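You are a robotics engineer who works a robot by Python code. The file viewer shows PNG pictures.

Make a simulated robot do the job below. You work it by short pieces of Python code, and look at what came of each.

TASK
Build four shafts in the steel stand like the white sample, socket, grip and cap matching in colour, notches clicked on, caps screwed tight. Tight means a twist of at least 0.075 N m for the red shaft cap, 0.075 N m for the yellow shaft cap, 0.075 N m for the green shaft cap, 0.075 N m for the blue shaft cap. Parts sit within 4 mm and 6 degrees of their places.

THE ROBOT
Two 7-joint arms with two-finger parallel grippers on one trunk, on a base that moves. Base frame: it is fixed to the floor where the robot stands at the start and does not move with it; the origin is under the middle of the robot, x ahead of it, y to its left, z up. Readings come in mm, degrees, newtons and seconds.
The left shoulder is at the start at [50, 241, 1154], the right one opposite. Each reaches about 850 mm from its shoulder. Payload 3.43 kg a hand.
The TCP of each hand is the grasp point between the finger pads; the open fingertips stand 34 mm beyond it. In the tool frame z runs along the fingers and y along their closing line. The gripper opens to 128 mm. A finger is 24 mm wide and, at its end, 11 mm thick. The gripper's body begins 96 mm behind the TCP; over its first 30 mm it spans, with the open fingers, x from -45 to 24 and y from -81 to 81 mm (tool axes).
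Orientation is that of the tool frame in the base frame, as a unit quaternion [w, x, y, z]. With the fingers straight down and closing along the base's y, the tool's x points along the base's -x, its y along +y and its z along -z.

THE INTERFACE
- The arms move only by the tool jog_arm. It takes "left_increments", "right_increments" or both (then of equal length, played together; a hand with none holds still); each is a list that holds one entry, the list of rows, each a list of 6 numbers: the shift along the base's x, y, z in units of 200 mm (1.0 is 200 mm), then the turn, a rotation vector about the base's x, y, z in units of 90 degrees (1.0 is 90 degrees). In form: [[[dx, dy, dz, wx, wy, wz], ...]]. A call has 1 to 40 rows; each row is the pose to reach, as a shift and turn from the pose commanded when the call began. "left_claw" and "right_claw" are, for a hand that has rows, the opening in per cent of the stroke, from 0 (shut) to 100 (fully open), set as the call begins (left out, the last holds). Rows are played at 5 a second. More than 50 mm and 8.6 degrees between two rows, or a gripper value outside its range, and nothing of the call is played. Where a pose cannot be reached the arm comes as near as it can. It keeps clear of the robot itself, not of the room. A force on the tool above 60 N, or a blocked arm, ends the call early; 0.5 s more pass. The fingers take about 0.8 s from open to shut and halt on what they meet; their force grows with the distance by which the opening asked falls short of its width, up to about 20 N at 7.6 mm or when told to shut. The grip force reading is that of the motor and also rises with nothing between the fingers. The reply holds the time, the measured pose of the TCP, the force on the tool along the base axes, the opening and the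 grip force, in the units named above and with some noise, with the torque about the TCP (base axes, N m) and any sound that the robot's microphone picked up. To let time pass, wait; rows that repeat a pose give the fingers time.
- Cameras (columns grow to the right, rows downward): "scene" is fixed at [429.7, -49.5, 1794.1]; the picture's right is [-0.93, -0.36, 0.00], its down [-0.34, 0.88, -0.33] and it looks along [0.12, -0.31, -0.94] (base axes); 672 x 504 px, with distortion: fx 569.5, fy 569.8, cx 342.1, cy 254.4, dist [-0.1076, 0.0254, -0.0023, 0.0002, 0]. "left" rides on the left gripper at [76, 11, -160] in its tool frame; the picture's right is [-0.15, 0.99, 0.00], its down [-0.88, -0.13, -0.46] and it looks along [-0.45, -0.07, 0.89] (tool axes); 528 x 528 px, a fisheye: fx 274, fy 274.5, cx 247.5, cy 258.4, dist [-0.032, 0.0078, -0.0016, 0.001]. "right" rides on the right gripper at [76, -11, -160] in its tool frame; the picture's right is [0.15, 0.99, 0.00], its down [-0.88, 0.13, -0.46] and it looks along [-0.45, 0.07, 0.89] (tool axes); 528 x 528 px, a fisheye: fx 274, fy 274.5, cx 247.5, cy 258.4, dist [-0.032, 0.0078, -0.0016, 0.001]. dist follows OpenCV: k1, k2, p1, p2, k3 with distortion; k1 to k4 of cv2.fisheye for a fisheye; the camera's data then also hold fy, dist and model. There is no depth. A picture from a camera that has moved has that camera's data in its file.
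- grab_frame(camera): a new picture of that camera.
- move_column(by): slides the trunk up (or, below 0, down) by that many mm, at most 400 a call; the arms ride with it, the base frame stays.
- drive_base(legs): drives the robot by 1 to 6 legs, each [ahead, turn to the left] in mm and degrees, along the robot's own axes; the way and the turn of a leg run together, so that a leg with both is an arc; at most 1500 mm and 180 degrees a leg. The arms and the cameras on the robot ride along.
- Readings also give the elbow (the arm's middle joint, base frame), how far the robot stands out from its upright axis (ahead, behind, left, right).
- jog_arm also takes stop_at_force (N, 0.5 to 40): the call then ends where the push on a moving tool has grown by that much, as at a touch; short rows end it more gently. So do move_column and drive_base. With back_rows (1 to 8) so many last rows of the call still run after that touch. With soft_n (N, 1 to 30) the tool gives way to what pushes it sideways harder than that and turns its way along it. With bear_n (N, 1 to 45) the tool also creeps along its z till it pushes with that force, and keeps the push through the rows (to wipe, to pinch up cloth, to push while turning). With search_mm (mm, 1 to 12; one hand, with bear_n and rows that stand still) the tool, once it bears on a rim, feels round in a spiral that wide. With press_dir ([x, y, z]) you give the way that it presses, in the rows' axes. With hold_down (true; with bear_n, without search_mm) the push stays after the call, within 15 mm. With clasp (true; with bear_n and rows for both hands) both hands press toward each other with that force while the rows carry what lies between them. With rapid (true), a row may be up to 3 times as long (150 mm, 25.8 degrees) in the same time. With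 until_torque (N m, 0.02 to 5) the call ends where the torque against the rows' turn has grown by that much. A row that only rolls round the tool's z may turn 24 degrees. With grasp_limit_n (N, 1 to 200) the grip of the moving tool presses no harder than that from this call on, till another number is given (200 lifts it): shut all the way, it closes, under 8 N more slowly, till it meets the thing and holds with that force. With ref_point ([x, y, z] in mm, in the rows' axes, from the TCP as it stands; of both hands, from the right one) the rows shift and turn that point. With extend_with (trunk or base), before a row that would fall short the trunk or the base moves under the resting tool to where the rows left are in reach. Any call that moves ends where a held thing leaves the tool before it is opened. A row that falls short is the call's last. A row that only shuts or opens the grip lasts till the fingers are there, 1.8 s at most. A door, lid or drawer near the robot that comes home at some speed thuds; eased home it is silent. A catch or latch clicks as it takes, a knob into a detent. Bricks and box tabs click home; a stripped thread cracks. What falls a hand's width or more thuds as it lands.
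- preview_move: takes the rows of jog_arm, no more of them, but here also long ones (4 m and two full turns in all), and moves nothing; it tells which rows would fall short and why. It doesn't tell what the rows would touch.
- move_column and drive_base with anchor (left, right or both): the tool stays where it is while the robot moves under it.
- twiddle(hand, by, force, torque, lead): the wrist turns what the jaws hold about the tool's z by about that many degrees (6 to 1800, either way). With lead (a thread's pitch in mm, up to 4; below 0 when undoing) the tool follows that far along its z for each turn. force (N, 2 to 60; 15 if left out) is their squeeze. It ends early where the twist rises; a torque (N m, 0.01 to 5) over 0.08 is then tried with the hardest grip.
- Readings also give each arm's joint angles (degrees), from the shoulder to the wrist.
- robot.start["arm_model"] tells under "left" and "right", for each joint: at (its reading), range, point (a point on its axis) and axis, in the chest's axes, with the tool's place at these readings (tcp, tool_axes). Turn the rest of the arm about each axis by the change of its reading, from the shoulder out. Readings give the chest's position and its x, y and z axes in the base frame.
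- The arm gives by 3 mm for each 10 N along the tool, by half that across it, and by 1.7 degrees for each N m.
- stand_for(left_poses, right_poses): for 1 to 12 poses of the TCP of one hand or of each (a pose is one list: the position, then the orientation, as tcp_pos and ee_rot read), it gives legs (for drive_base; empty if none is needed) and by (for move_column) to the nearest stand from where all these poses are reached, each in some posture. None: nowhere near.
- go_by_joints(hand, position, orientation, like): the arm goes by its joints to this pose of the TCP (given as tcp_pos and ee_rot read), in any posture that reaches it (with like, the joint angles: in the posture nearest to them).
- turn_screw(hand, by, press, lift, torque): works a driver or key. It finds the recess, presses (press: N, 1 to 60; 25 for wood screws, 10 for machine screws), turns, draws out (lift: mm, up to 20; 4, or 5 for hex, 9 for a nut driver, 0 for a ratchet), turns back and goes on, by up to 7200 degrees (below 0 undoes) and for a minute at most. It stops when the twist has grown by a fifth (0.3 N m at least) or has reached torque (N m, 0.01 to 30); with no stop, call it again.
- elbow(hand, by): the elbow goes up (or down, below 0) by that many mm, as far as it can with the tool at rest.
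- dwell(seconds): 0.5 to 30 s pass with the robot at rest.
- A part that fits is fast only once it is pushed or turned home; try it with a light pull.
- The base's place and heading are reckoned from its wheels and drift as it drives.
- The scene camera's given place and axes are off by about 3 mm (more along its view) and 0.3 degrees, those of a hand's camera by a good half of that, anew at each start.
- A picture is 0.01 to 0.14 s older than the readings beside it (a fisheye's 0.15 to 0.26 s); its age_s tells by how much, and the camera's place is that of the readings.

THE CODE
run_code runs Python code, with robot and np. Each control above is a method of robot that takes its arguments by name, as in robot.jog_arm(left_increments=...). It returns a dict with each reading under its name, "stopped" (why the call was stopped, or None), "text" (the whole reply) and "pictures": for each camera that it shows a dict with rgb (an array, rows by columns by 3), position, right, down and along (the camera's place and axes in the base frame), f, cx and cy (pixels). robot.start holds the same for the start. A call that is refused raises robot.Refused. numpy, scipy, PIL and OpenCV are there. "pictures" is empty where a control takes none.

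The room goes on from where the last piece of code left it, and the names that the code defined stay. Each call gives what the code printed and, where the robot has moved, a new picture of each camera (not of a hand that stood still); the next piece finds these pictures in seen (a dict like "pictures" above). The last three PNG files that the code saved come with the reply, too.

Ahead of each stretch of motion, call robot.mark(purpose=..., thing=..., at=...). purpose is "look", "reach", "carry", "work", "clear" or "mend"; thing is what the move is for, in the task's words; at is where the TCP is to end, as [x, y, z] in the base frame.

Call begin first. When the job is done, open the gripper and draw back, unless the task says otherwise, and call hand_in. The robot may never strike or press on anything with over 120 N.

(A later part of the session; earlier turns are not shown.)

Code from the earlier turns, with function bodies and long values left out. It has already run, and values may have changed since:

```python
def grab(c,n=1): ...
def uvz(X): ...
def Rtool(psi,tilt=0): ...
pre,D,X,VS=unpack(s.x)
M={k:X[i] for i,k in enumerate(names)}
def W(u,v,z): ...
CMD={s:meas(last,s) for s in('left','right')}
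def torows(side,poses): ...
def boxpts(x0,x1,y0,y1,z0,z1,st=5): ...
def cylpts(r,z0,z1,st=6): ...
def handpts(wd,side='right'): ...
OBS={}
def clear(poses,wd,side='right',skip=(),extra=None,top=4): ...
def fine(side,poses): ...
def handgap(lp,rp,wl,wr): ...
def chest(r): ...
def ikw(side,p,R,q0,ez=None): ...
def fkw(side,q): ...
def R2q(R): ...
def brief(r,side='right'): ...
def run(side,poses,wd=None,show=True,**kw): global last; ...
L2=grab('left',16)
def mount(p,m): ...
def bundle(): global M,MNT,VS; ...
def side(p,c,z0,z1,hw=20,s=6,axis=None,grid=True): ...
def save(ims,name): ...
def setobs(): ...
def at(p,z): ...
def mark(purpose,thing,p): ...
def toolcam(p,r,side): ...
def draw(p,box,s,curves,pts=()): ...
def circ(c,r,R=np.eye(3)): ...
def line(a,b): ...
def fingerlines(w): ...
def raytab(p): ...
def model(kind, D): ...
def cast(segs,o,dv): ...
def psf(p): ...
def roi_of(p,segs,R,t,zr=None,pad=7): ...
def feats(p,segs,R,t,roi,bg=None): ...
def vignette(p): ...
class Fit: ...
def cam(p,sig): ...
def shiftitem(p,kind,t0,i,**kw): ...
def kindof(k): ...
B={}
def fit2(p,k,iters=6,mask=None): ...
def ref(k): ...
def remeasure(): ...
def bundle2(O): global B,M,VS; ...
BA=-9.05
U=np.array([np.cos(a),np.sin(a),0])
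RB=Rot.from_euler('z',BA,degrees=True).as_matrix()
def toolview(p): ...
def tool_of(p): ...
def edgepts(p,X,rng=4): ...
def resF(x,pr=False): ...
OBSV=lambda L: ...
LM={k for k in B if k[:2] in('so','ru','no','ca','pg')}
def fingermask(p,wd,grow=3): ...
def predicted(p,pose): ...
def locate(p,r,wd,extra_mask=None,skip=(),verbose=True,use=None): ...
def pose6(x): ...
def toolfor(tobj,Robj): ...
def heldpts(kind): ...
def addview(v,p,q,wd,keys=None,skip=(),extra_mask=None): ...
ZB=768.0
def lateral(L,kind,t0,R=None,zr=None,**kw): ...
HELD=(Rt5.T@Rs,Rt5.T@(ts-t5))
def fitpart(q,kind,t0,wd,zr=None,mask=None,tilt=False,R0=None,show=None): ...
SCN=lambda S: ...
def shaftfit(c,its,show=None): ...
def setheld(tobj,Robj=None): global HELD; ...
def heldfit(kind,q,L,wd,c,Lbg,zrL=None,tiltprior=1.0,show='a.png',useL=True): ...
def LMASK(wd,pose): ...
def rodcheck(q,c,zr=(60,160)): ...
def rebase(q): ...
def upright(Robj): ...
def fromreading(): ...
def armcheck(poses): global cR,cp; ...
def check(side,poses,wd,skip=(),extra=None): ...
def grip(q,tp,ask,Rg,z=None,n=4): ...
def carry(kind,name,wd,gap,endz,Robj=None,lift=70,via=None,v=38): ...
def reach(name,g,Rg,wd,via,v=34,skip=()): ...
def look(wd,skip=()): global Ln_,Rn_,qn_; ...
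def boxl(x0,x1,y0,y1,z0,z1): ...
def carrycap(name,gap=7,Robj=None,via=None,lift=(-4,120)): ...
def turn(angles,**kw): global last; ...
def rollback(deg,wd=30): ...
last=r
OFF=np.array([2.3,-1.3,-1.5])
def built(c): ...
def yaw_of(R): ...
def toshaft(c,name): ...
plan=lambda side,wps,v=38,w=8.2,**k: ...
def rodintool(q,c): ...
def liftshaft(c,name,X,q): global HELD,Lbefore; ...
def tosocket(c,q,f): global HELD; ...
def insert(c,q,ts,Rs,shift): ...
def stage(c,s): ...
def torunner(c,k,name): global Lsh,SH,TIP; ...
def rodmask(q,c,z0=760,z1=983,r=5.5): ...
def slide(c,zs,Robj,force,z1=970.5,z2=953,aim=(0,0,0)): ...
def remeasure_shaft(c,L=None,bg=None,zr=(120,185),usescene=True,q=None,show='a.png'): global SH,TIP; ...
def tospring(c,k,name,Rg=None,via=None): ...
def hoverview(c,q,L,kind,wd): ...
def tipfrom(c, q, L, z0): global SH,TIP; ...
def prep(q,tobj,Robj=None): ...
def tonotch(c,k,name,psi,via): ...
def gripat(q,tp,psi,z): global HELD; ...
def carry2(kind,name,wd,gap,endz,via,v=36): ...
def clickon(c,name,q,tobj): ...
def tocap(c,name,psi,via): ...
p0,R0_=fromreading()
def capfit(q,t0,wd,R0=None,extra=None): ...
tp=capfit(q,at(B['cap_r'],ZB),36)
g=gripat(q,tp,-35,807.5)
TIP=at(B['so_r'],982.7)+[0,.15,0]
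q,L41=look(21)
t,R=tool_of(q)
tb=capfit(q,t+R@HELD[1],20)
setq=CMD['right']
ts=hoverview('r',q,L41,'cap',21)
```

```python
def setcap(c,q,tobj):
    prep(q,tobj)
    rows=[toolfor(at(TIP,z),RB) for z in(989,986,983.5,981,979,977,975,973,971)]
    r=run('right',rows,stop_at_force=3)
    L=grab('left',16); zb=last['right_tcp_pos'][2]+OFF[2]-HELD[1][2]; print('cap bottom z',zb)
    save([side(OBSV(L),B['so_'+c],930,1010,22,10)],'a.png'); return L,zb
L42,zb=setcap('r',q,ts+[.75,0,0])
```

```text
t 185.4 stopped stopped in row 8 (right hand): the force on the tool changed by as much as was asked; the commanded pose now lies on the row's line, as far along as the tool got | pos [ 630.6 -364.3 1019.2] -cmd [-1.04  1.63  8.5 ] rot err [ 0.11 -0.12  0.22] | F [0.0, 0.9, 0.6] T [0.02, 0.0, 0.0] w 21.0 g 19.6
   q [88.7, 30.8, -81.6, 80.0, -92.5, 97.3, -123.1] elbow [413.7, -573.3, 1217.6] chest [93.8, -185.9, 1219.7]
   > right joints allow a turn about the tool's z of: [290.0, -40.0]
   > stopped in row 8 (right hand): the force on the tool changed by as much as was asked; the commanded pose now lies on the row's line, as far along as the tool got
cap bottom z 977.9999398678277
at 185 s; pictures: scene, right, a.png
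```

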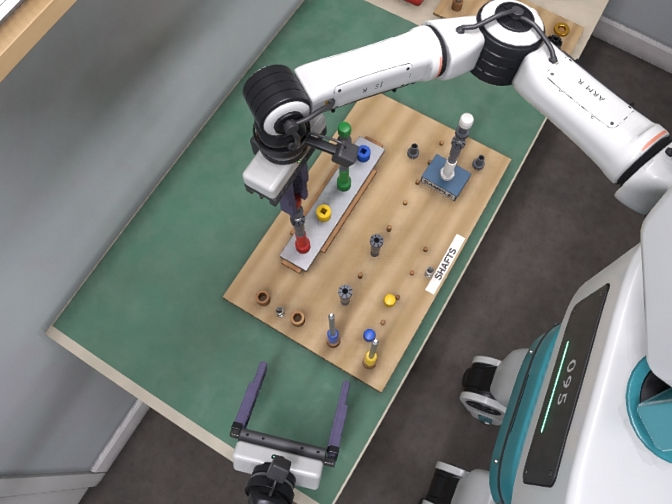

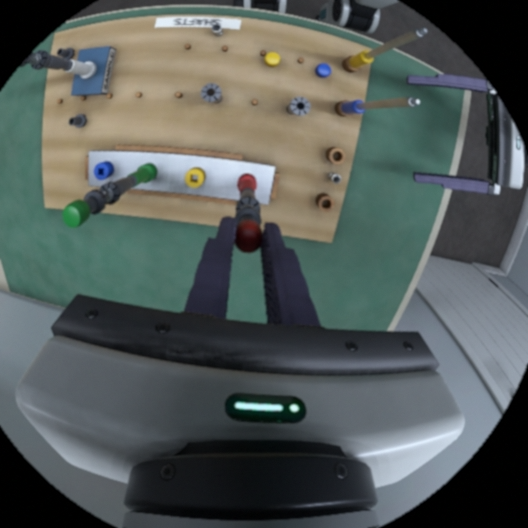

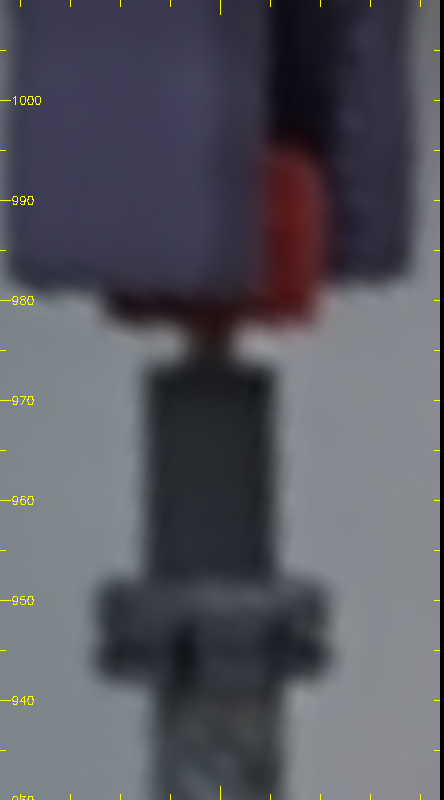

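```python
def stroke(deg,first=False,step=21):
    n=int(np.ceil((deg-16)/step)); a=[8]+list(np.linspace(8,deg-8,n+1)[1:])+[deg]
    if first: return turn(a,bear_n=3,until_torque=0.07,grasp_limit_n=10)
    return turn([0]+a,right_claw=0,bear_n=3,until_torque=0.07,grasp_limit_n=10)
def rundown(c,name,deg):
    p0,_=fromreading(); mark('work',name,p0-[0,0,4]); ims=[]; tot=0
    for i in range(3):
        if i: rollback(deg)
        q7=last['right_joint angles'][6]; r=stroke(deg,first=i==0); tot+=r['right_joint angles'][6]-q7
        ims.append(side(OBSV(grab('left',12)),B['so_'+c],930,1010,22,9))
        if r['stopped']: break
    print('total',tot); save(ims,'a.png'); return r,tot
r,tot=rundown('r','red cap',285)
```

```text
t 189.0 stopped None | pos [ 628.6 -363.2 1017.8] -cmd [-2.3  1.3  1.5] rot err [0. 0. 0.] | F [0.1, -1.0, 3.2] T [0.01, -0.01, 0.04] w 21.6 g 10.8
   q [84.1, 29.8, -74.5, 79.6, -97.3, 101.5, 161.5] elbow [414.0, -569.1, 1196.6] chest [93.7, -185.9, 1219.8]
   > right joints allow a turn about the tool's z of: [10.0, -330.0]
turned 284.6 dz -1.4
t 192.7 stopped None | pos [ 629.1 -361.6 1017.1] -cmd [-2.3  1.3  1.5] rot err [0. 0. 0.] | F [-0.3, -0.4, -0.2] T [0.02, -0.01, -0.03] w 30.4 g 0.1
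   q [87.8, 30.7, -80.5, 80.0, -93.2, 97.7, -123.1] elbow [413.0, -571.3, 1215.4] chest [93.9, -186.0, 1219.8]
   > right joints allow a turn about the tool's z of: [290.0, -40.0]
turned -284.6 dz -0.7
t 197.2 stopped None | pos [ 629.9 -361.1 1015.7] -cmd [-2.3  1.3  1.5] rot err [0. 0. 0.] | F [1.0, -0.4, 1.6] T [0.0, -0.08, 0.01] w 21.2 g 10.1
   q [82.5, 29.1, -72.2, 79.3, -99.0, 102.7, 161.3] elbow [417.5, -566.1, 1190.9] chest [93.8, -185.8, 1219.8]
   > right joints allow a turn about the tool's z of: [10.0, -330.0]
turned 284.4 dz -1.4
t 200.8 stopped None | pos [ 629.3 -361.6 1013.5] -cmd [-2.3  1.3  1.5] rot err [0. 0. 0.] | F [-0.1, -0.2, -0.1] T [0.0, 0.02, -0.02] w 30.6 g 0.0
   q [87.1, 30.7, -79.7, 80.0, -93.6, 97.9, -123.5] elbow [415.0, -572.9, 1209.8] chest [93.9, -185.9, 1219.8]
   > right joints allow a turn about the tool's z of: [300.0, -50.0]
turned -284.8 dz -2.2
t 205.6 stopped None | pos [ 628.8 -362.9 1015.1] -cmd [-2.3  1.3  1.5] rot err [0. 0. 0.] | F [0.0, 0.5, 2.0] T [0.0, -0.01, -0.01] w 21.5 g 9.9
   q [81.3, 29.2, -70.6, 80.1, -100.3, 103.4, 161.6] elbow [416.1, -564.3, 1186.1] chest [93.7, -185.9, 1219.8]
   > right joints allow a turn about the tool's z of: [10.0, -330.0]
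turned 285.1 dz 1.6
total 854.1
at 206 s; pictures: scene, right, a.png
```

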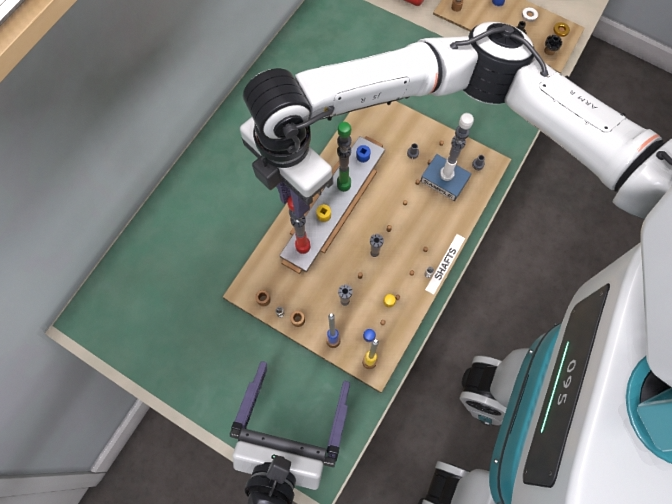

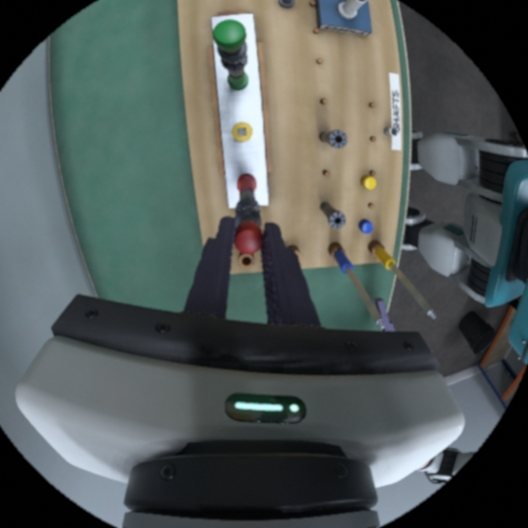

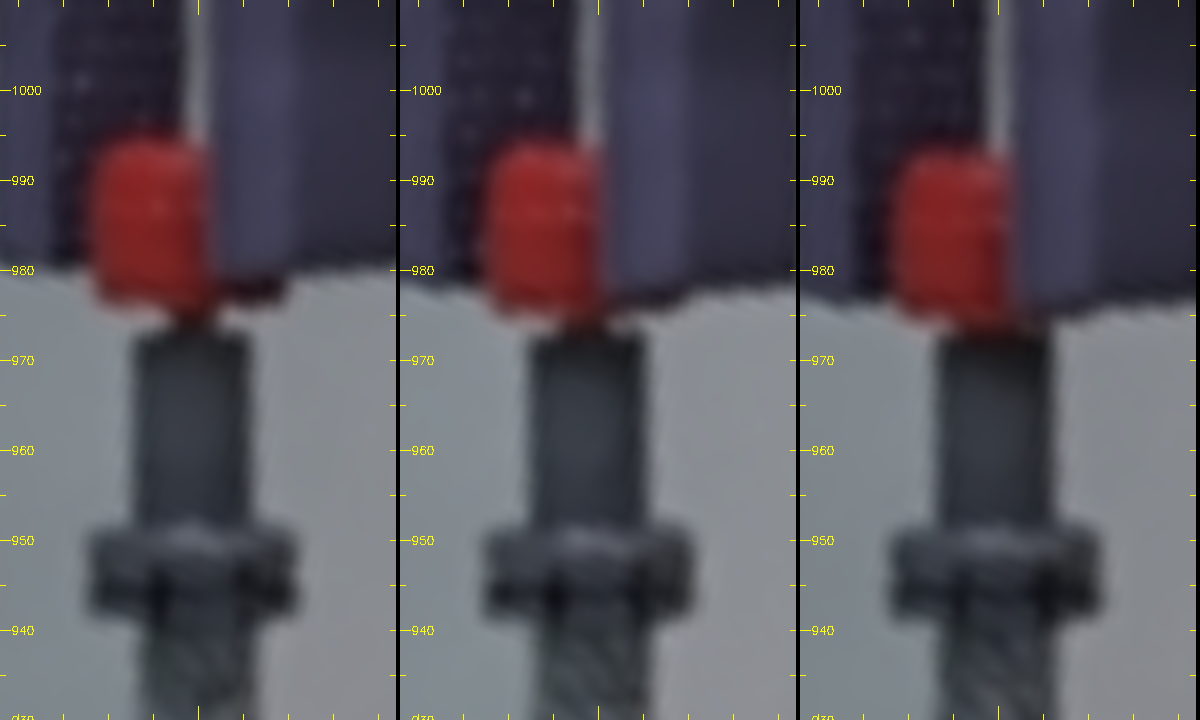

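```python
def laststroke(c,back,tot,lim):
    rollback(back); e=1070-tot
    a=[0,8]+list(np.linspace(8,e-28,int(np.ceil((e-36)/18))+1)[1:])+[e-18,e-11,e-5]; a+=list(np.arange(e,lim,4.))[:40-len(a)]
    r=turn(a,right_claw=0,bear_n=3,until_torque=0.12,grasp_limit_n=200)
    L=grab('left',12); save([side(OBSV(L),B['so_'+c],930,1010,22,9),side(OBSV(L),M['sample'],930,1010,22,9)],'a.png'); return r
r=laststroke('r',285,tot,288)
```

```text
t 209.8 stopped None | pos [ 629.1 -362.8 1015. ] -cmd [-2.3  1.3  1.5] rot err [0. 0. 0.] | F [-0.3, -0.2, -0.3] T [-0.01, 0.05, -0.04] w 30.5 g 0.1
   q [86.8, 30.7, -79.5, 80.3, -94.1, 97.9, -122.8] elbow [412.1, -569.8, 1207.2] chest [93.9, -186.0, 1219.8]
   > right joints allow a turn about the tool's z of: [300.0, -50.0]
turned -284.4 dz -0.1
t 216.0 stopped stopped in row 20 (right hand): the torque grew by the amount asked; the commanded pose is now the measured one | pos [ 629.9 -362.4 1012.6] -cmd [-2.3  1.3  1.5] rot err [0. 0. 0.] | F [-0.3, -0.4, 0.9] T [-0.01, -0.09, 0.05] w 21.0 g 20.3
   q [82.5, 29.3, -72.7, 79.8, -99.1, 102.3, 103.6] elbow [417.5, -566.2, 1188.8] chest [93.9, -186.0, 1219.7]
   > right joints allow a turn about the tool's z of: [70.0, -270.0]
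   > stopped in row 20 (right hand): the torque grew by the amount asked; the commanded pose is now the measured one
turned 226.4 dz -2.4
at 216 s; pictures: scene, right, a.png
```

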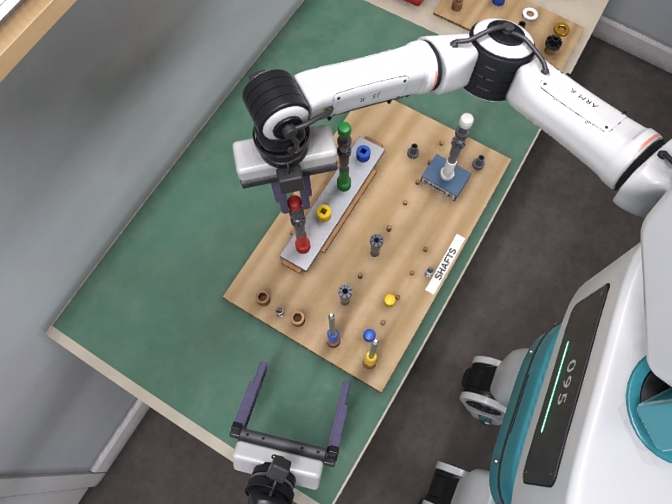

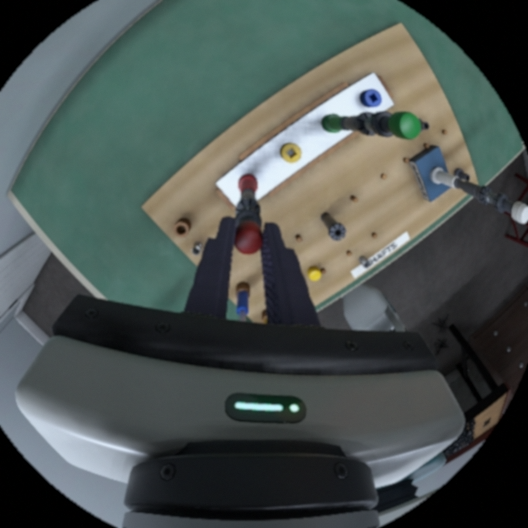

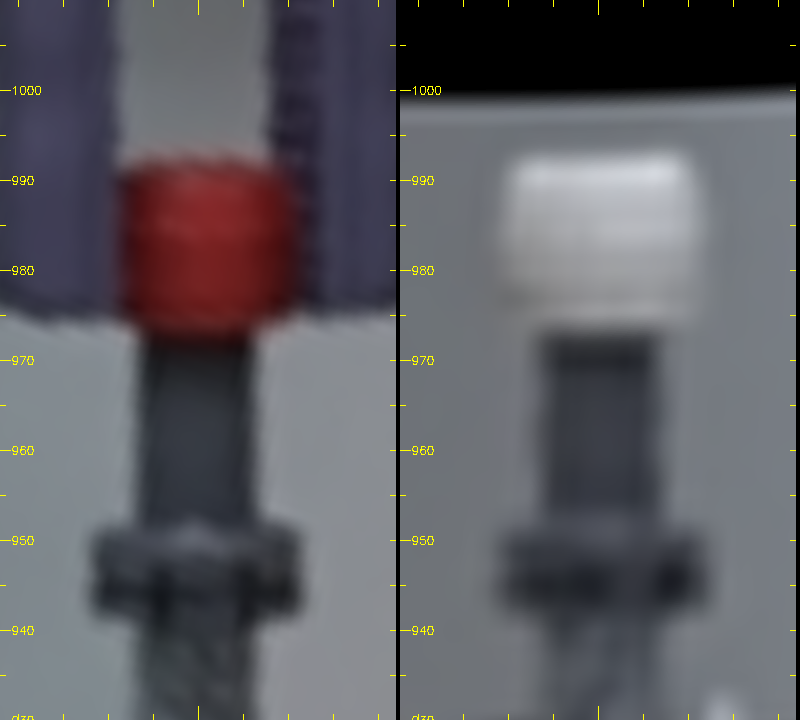

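```python
r=turn([3,6,9,9])
```

```text
t 216.9 stopped None | pos [ 629.9 -362.7 1012.6] -cmd [-2.3  1.3  1.5] rot err [0. 0. 0.] | F [-0.4, -0.1, 0.5] T [0.02, 0.01, 0.16] w 21.0 g 19.9
   q [82.2, 29.3, -72.3, 79.9, -99.3, 102.5, 112.2] elbow [416.9, -566.6, 1188.7] chest [94.0, -186.0, 1219.8]
   > right joints allow a turn about the tool's z of: [60.0, -280.0]
turned 8.6 dz 0.0
at 217 s; pictures: scene, right
```

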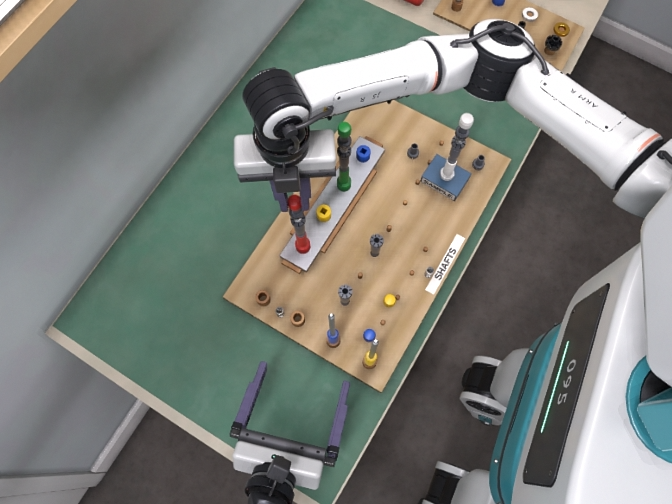

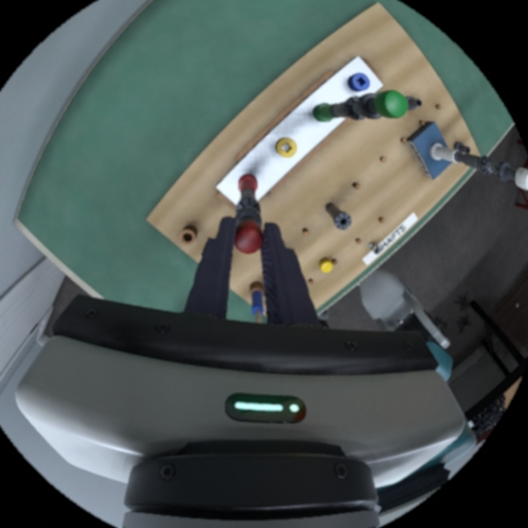

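```python
built('r')
r=toshaft('y','yellow shaft')
q,L43=look(36); X=rodintool(q,'y')
save([side(OBSV(L43),B['so_'+c],770,1000,22,5) for c in 'rg']+[side(OBSV(L2),M['sample'],770,1000,22,5)],'a.png')
```

```text
35 rows [(('sh_r', 'finger'), (4.2, 9)), (('sh_y', 'finger'), (13.3, 96)), (('sh_y', 'body'), (37.0, 104)), (('sh_b', 'finger'), (41.6, 66))]
every row is in reach
arm (106, 'sample', 34) joint margin 9 end q [  73.   18.  -87.  112. -105.   94.  -79.] elbow [ 428. -510. 1135.]
t 224.7 stopped None | pos [ 434.9 -208.7  914.6] -cmd [-3.33  2.5   2.6 ] rot err [ 0.01  0.11 -0.47] | F [0.8, 0.4, -0.4] T [-0.02, -0.03, 0.0] w 35.9 g 0.0
   q [79.1, 18.3, -92.1, 112.6, -101.6, 88.9, -76.7] elbow [432.2, -509.3, 1158.9] chest [93.9, -184.9, 1217.0]
   > right joints allow a turn about the tool's z of: [260.0, -90.0]
located 6 rms 0.11 true [ 436.26 -210.37  913.44] true-read [ 1.36 -1.67 -1.16] true-cmd [-1.96  0.83  1.44] rot-cmd [-0.12  0.13 -0.48]
[ 0.58  0.95  0.04 -0.04] [3.3 3.1] rod in tool [-2.46  0.48 12.4 ]
at 225 s; pictures: scene, right, a.png
```

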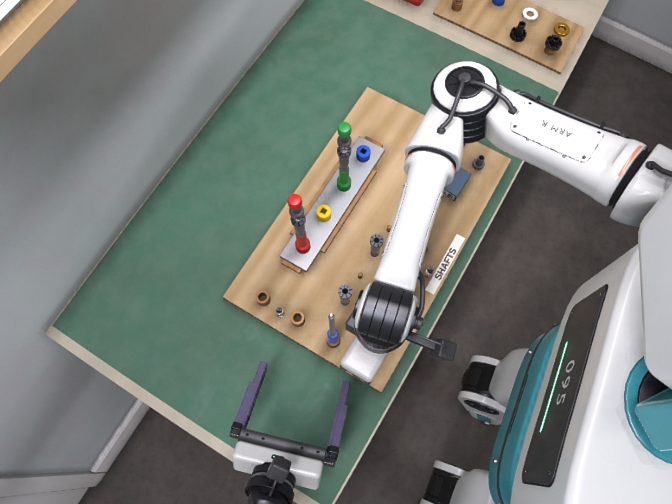

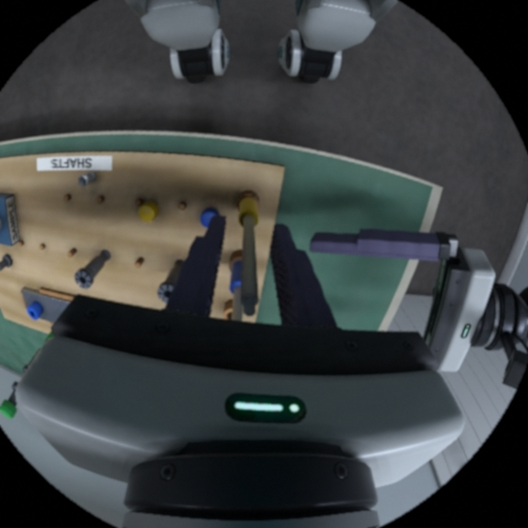

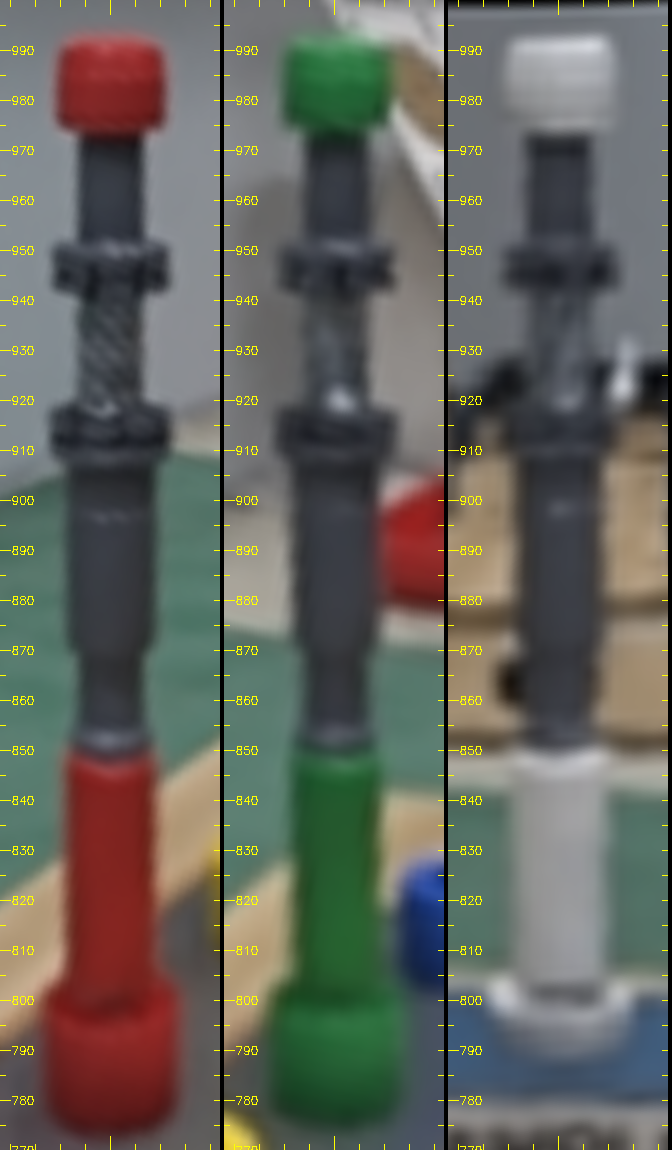

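```python
def liftshaft(c,name,X,q,up=60):
    global HELD,Lbefore
    Lbefore=Ln_
    g=grip(q,X,0,Rtool(BA),n=4); setheld(at(X,B['gr_'+c][2]))
    OBS['ho_'+c]=[OBS.pop('sh_'+c)[2]]
    mark('carry',name,at(B['so_'+c],924))
    r=run('right',plan('right',[(g+[0,0,up],Rtool(BA))],v=28))
    q,L=look(9); t,R=tool_of(q); x0=np.r_[t+R@HELD[1],0,0,0]
    its=[dict(p=OBSV(L),kind='shq',pose=pose6,zr=(-30,60)),dict(p=q,kind='shq',pose=pose6,zr=(10,70),mask=fingermask(q,8.8,1)),dict(p=q,kind='shq',pose=pose6,zr=(150,185),mask=fingermask(q,11,0),band=2)]
    f=Fit(its,x0,[.25,.25,.3,.2,.2,2.5],prior=[2,2,2,.4,.4,30]); print(f.solve(10),f.sd,np.array(f.rms),'expected',x0[:3])
    Rs,ts=pose6(f.x); d=uvz(VS['L2']['position']-ts); print('view azimuth',np.degrees(np.arctan2(-d[0],d[1])),'tool yaw',yaw_of(R)-BA)
    save([side(OBSV(L),ts,ts[2]-33,ts[2]+27,15,16)]+f.pics(5)[:1],'a.png')
    return q,L,f
q,L44,f=liftshaft('y','yellow shaft',X,q,up=80)
```

```text
t 225.6 stopped None | pos [ 437.  -209.7  913.2] -cmd [-1.74  0.63  0.1 ] rot err [-0.22  0.13 -0.01] | F [-0.2, -0.2, 0.5] T [0.02, 0.03, 0.01] w 8.8 g 20.3
   q [79.3, 18.3, -92.0, 112.0, -101.3, 88.9, -77.8] elbow [433.6, -508.5, 1158.8] chest [93.9, -185.0, 1217.0]
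   > right joints allow a turn about the tool's z of: [260.0, -90.0]
t 227.3 stopped None | pos [ 437.9 -210.4  994.9] -cmd [-0.84 -0.07  1.8 ] rot err [0.   0.   0.22] | F [-1.3, 0.9, -0.5] T [-0.02, 0.03, 0.03] w 8.5 g 20.3
   q [86.7, 18.1, -84.2, 113.6, -91.1, 95.5, -76.7] elbow [437.7, -510.6, 1202.2] chest [93.9, -184.9, 1217.0]
   > right joints allow a turn about the tool's z of: [250.0, -90.0]
located 10 rms 0.19 true [ 440.25 -210.19  992.07] true-read [ 2.35  0.21 -2.83] true-cmd [ 1.51  0.13 -1.03] rot-cmd [-0.06  0.07  0.2 ]
[ 438.17 -209.81  866.98    0.49    0.49   24.17] [0.14 0.18 0.25 0.09 0.11 5.73] [11.1  6.3 11.3] expected [ 440.1  -210.32  870.  ]
view azimuth -6.282274234034422 tool yaw 0.19748252978021164
at 227 s; pictures: scene, right, a.png
```

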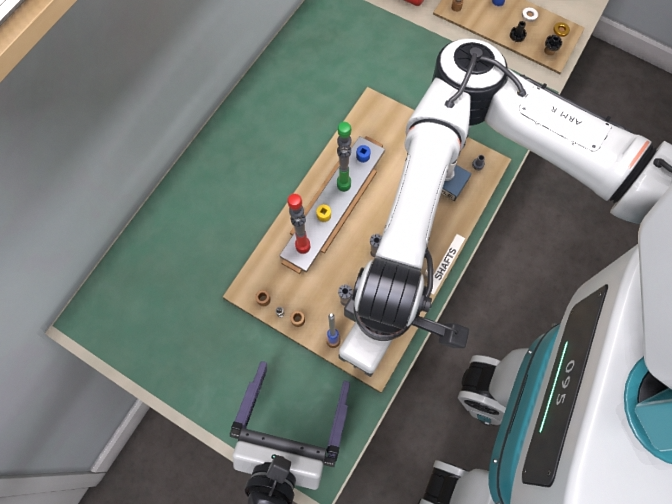

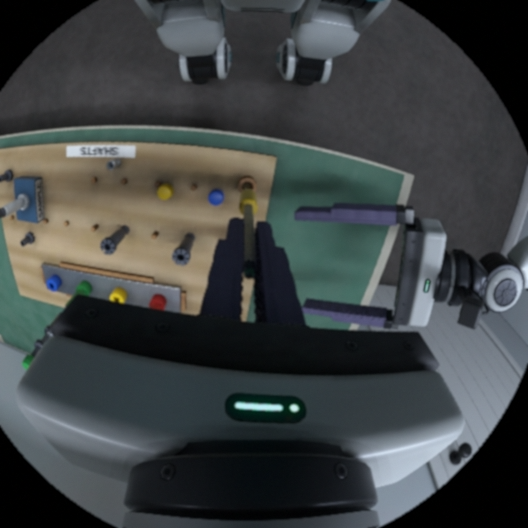

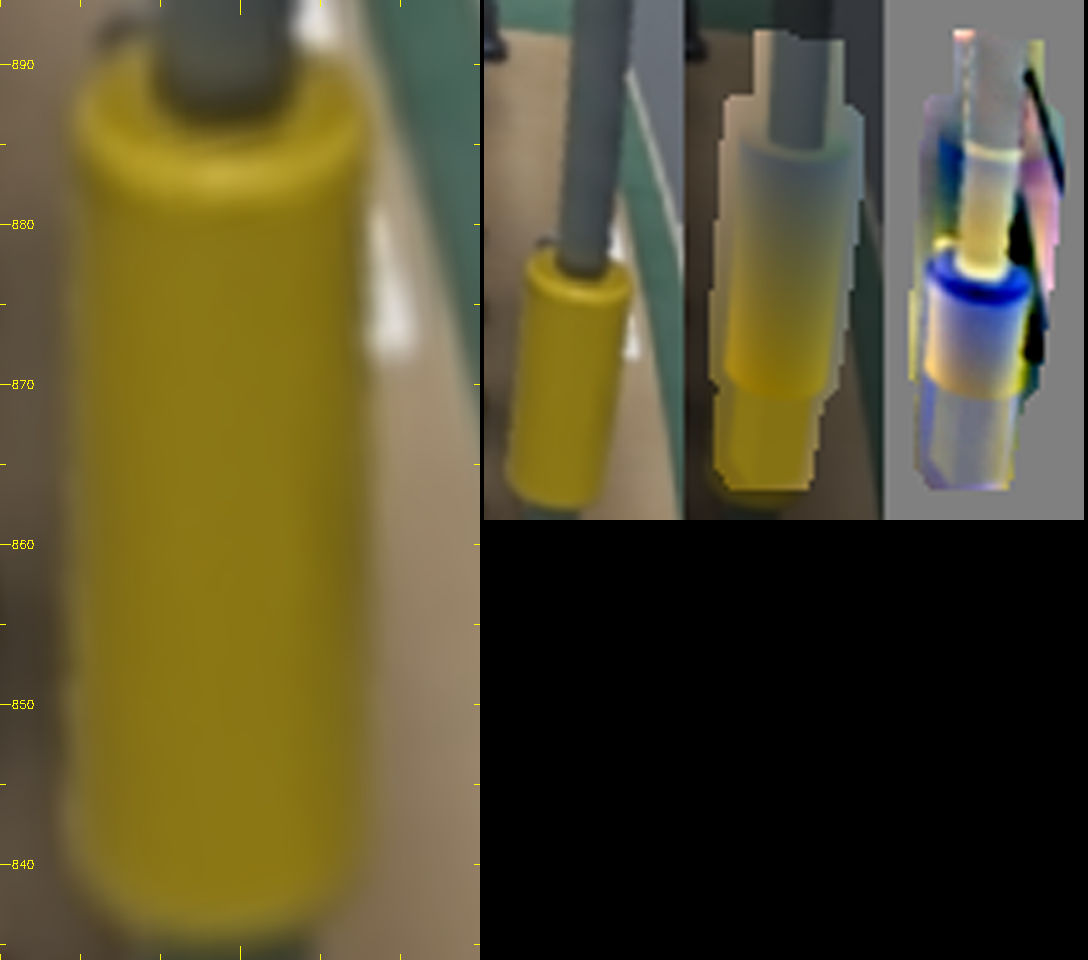

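```python
def refit(q,L,x0,prior_z=6):
    t,R=tool_of(q)
    its=[dict(p=OBSV(L),kind='shq',pose=pose6,zr=(-30,90),bg=None),dict(p=q,kind='shq',pose=pose6,zr=(10,70),mask=fingermask(q,8.8,1)),dict(p=q,kind='shq',pose=pose6,zr=(150,185),mask=fingermask(q,11,0),band=2)]
    f=Fit(its,x0,[.25,.25,.3,.2,.2,2.5],prior=[2,2,prior_z,.6,.6,30]); print(f.solve(12),f.sd,np.array(f.rms))
    Rs,ts=pose6(f.x); print('in hand',R.T@(ts-t),R.T@Rs[:,2]*57.3)
    save([side(OBSV(L),ts,ts[2]-33,ts[2]+27,15,16)]+f.pics(4),'a.png'); return f
f=refit(q,L44,np.r_[439.8,-210.3,841,0,0,0])
save([side(OBSV(L44),f.x[:3],770,1030,25,4)],'b.png')
```

```text
[ 439.36 -210.68  841.51   -0.28   -0.34    3.15] [0.06 0.11 0.09 0.05 0.04 1.61] [3.6 4.1 2.4]
in hand [  0.64  -0.44 150.55] [  0.45   0.15 -57.3 ]
at 227 s; pictures: a.png, b.png
```

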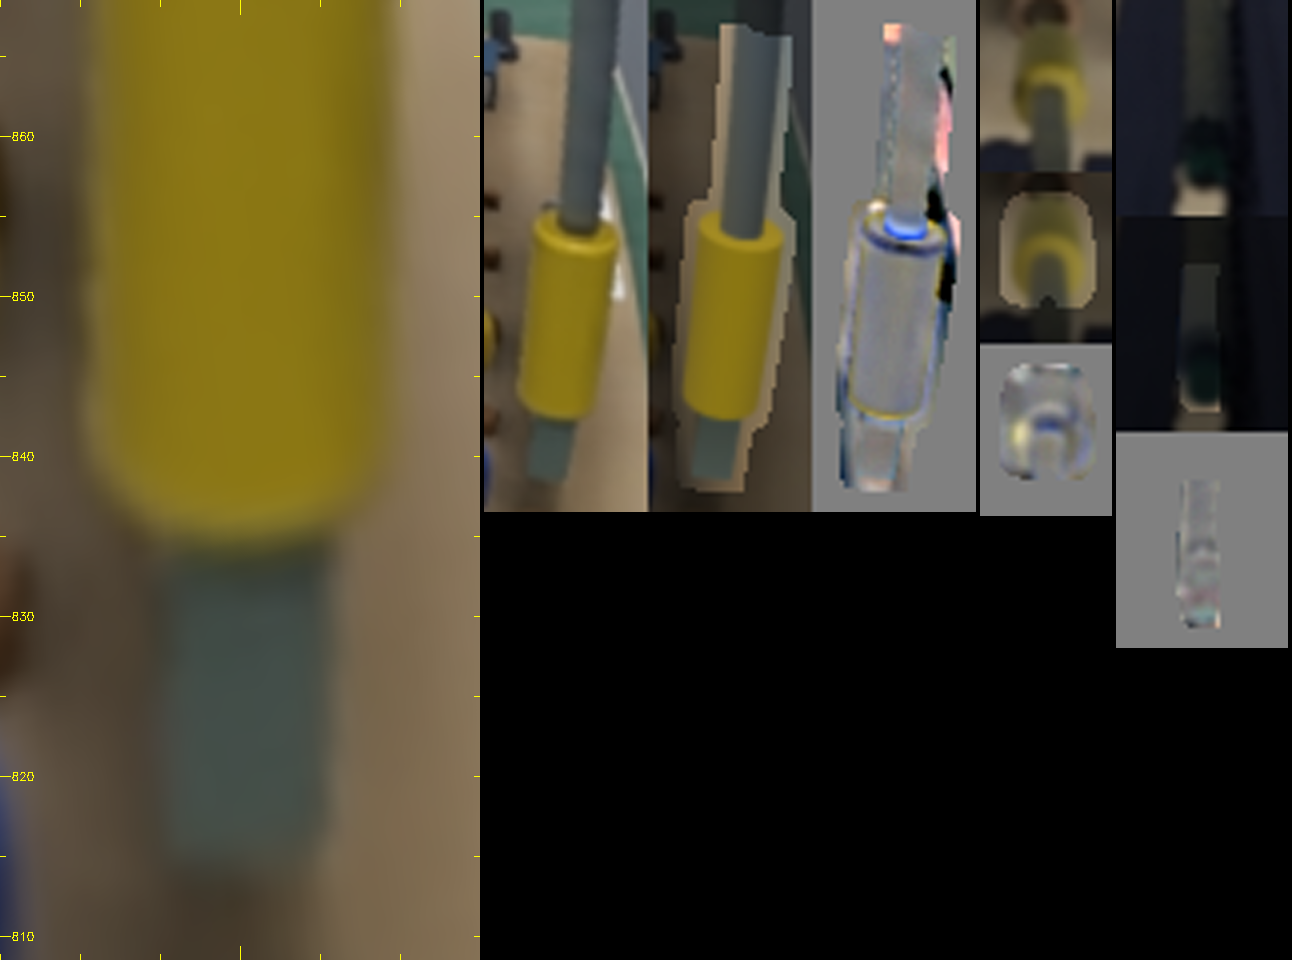

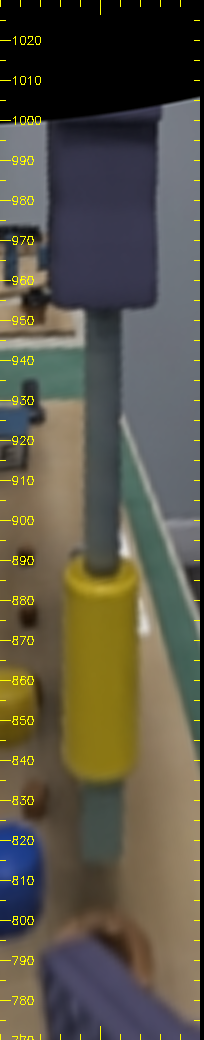

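```python
r=robot.dwell(seconds=0.6); last=r; brief(r)
q,L45=look(9); f=refit(q,L45,f.x+[0,0,1,0,0,0])
```

```text
t 227.9 stopped None | pos [ 437.9 -210.4  994.9] -cmd [-0.84 -0.07  1.8 ] rot err [0.   0.   0.22] | F [-1.4, 0.4, 0.2] T [0.03, 0.03, 0.0] w 8.5 g 20.3
   q [86.7, 18.1, -84.2, 113.6, -91.1, 95.5, -76.7] elbow [437.7, -510.6, 1202.2] chest [93.9, -185.0, 1217.0]
located 10 rms 0.18 true [ 440.24 -210.32  992.89] true-read [ 2.34  0.08 -2.01] true-cmd [ 1.5   0.01 -0.21] rot-cmd [-0.05  0.06  0.22]
[ 439.25 -210.88  842.31   -0.3    -0.31    3.09] [0.06 0.11 0.09 0.05 0.04 1.32] [3.8 3.9 2.5]
in hand [  0.77  -0.56 150.58] [  0.4    0.19 -57.3 ]
at 228 s; pictures: scene, a.png
```

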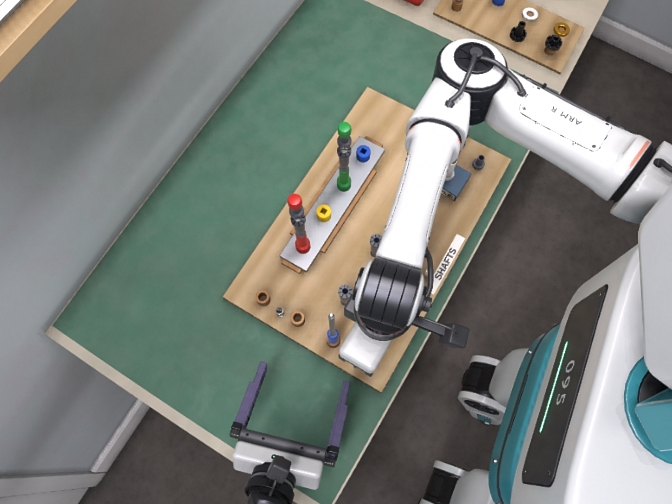

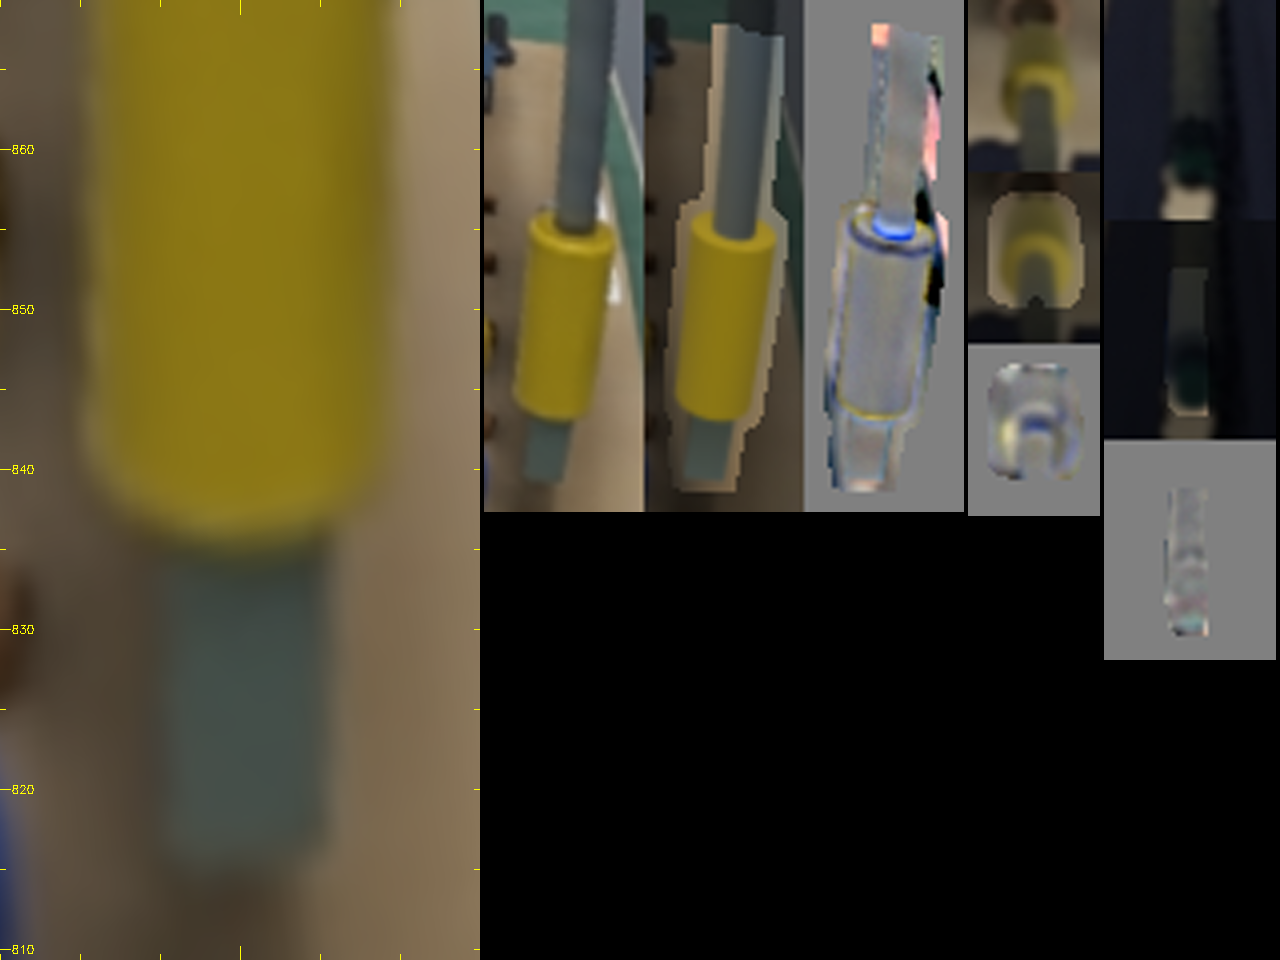

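```python
def tosocket(c,q,f,via,yaw=0.,v=34):
    global HELD
    t,R=tool_of(q); Rs,ts=pose6(np.r_[f.x[:5],yaw_of(R)-BA+yaw]); HELD=(R.T@Rs,R.T@(ts-t))
    CMD['right']=(at(t,last['right_tcp_pos'][2]+OFF[2]),R)
    tg,Rg=toolfor(B['so_'+c]+[0,0,22+6],RB)
    ps=plan('right',[(toolfor(w+[0,0,22],RB)[0],Rg,b) for w,b in via]+[(tg+[0,0,24],Rg,18),(tg,Rg)],v=v)
    if not check('right',ps,9,extra=heldpts('shq')): raise SystemExit
    r=run('right',ps); LM.discard('so_'+c)
    q,L=look(9); t,R=tool_of(q); ts=t+R@HELD[1]; Rs=R@HELD[0]; print('foot-socket by hand camera',ts-22*Rs[:,2]-B['so_'+c],Rs[:2,2]*57.3)
    fa,e=lateral(L,'shq',ts,Rs,zr=(2,44),bg=Lbefore['avg']); print('side camera says shift',fa.x,e,np.array(fa.rms))
    save([side(OBSV(L),B['so_'+c],770,890,22,8)]+fa.pics(7),'a.png')
    sq=np.array([[1,1,0],[1,-1,0],[-1,-1,0],[-1,1,0],[1,1,0]])@RB.T
    save([draw(q,(225,165,275,225),14,[]),draw(q,(225,165,275,225),14,[circ(ts+45.7*Rs[:,2],9.1),circ(B['so_'+c],13.6),B['so_'+c]+5.2*sq])],'b.png')
    return q,L,ts,Rs,fa,e
q,L46,ts,Rs,fa,e=tosocket('y',q,f,[(W(490,-215,858),50),(W(600,-330,858),50)],yaw=1.3)
```

```text
14 rows [(('so_y', 'held'), (7.1, 41)), (('ru1', 'held'), (22.2, 22)), (('ho_y', 'held'), (32.9, 0)), (('ru3', 'held'), (39.0, 15))]
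every row is in reach
arm (149, 'sample', 13) joint margin 15 end q [  85.   42.  -82.   84.  -94.   94. -129.] elbow [ 382. -621. 1198.]
t 230.8 stopped None | pos [ 620.3 -436.8  979.5] -cmd [-1.45  3.43 -0.22] rot err [ 0.23 -0.06  0.25] | F [0.1, 0.0, -0.8] T [0.03, 0.04, -0.02] w 8.5 g 19.3
   q [83.6, 41.5, -81.3, 83.6, -94.7, 93.8, -129.1] elbow [381.9, -619.0, 1198.5] chest [94.7, -184.7, 1218.6]
   > right joints allow a turn about the tool's z of: [300.0, -40.0]
located 11 rms 0.11 true [ 622.95 -440.57  978.71] true-read [ 2.65 -3.77 -0.79] true-cmd [ 1.2  -0.33 -1.01] rot-cmd [ 0.13 -0.05  0.19]
foot-socket by hand camera [1.36 0.06 4.99] [-0.05 -0.13]
side camera says shift [-0.26  1.31] [-0.96 -0.28  0.  ] [3.6]
at 231 s; pictures: scene, right, a.png, b.png
```

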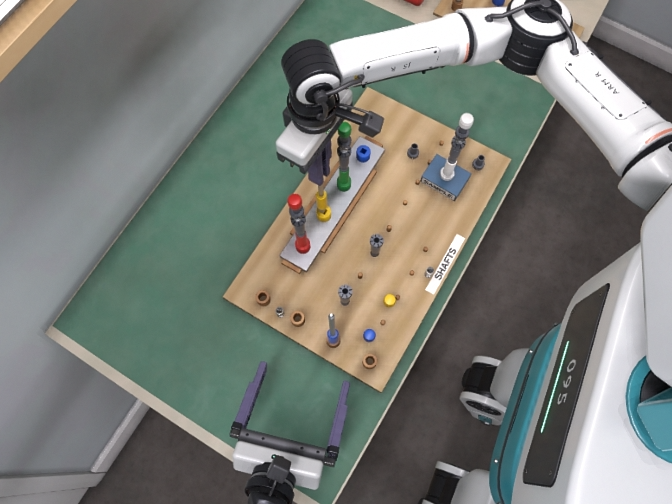

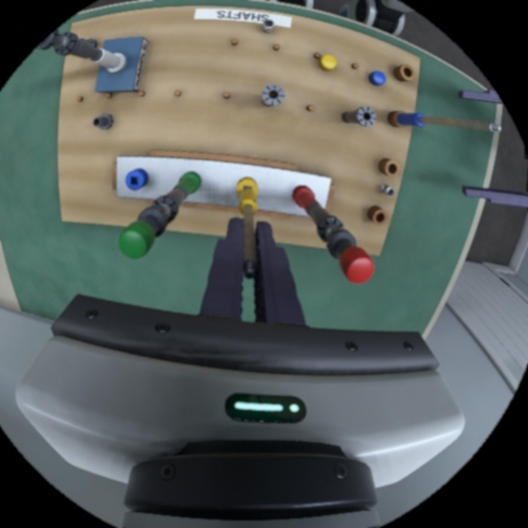

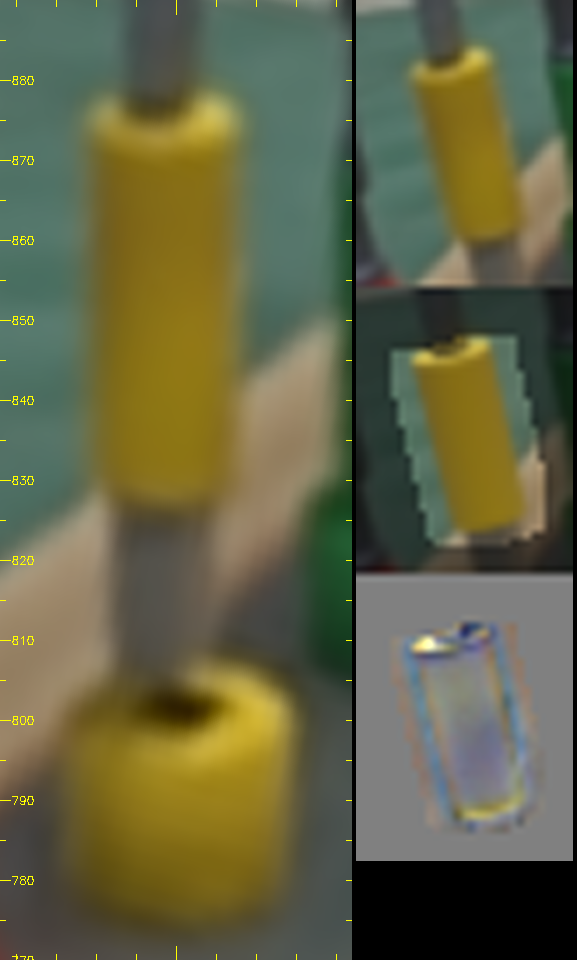

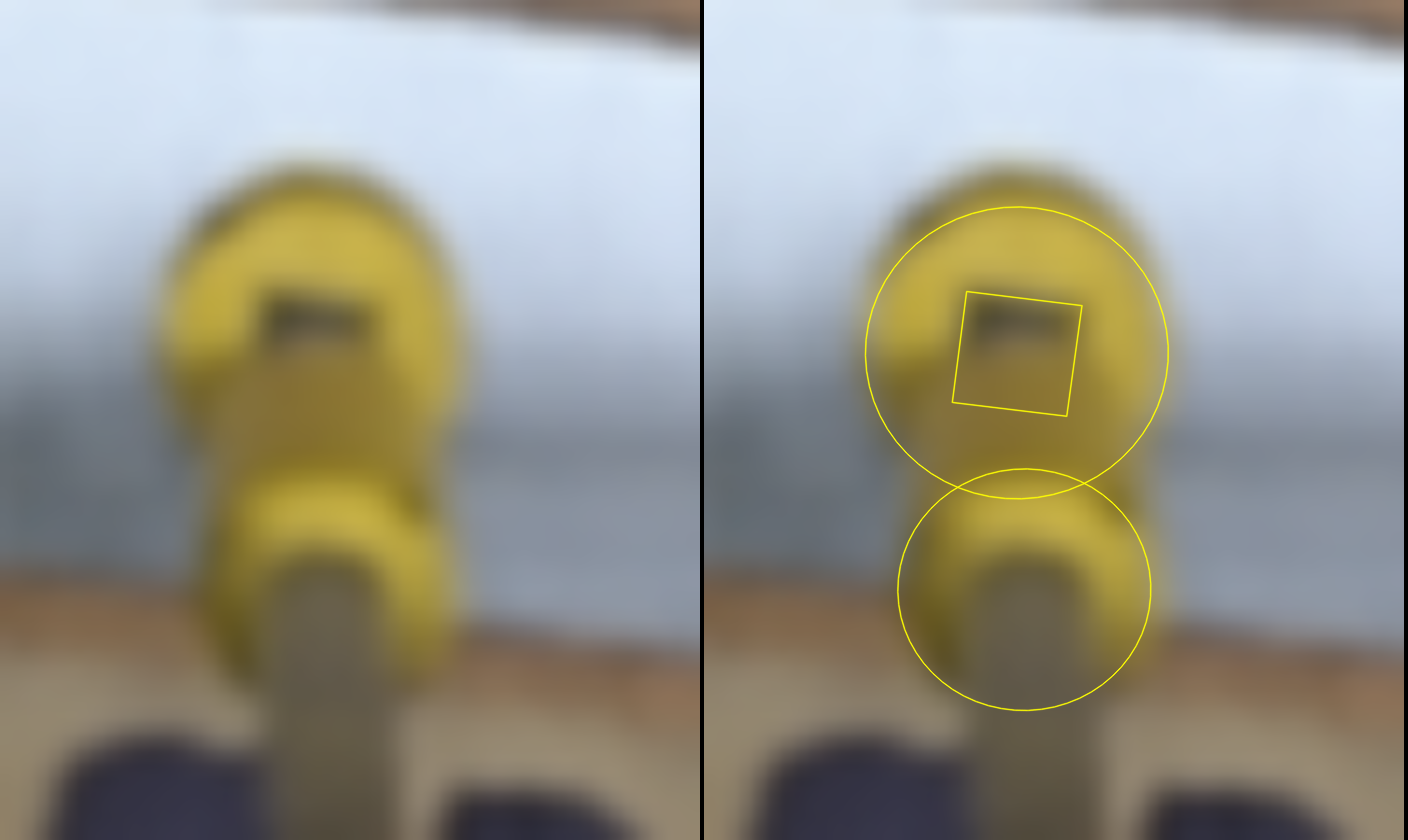

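```python
q,L47=insert('y',q,ts,Rs,fa.x[0]*e+[0,.2,0])
```

```text
t 234.0 stopped stopped in row 13 (right hand): the force on the tool changed by as much as was asked; the commanded pose now lies on the row's line, as far along as the tool got | pos [ 617.  -438.3  955.6] -cmd [-4.49  2.21  7.88] rot err [ 0.1  -0.16 -0.21] | F [0.4, -0.6, 0.5] T [-0.02, -0.07, 0.0] w 8.5 g 20.2
   q [81.3, 41.9, -82.1, 84.2, -96.2, 91.3, -128.4] elbow [380.9, -621.0, 1185.8] chest [94.6, -184.6, 1218.6]
   > right joints allow a turn about the tool's z of: [300.0, -40.0]
   > stopped in row 13 (right hand): the force on the tool changed by as much as was asked; the commanded pose now lies on the row's line, as far along as the tool got
located 11 rms 0.15 true [ 620.62 -440.76  954.03] true-read [ 3.62 -2.46 -1.57] true-cmd [ 3.62 -2.46 -1.57] rot-cmd [-0.09 -0.01 -0.05]
origin z 803.4547738432562 (seated: 803.1) [-0.43 -0.21  2.31]
at 234 s; pictures: scene, right, a.png
```

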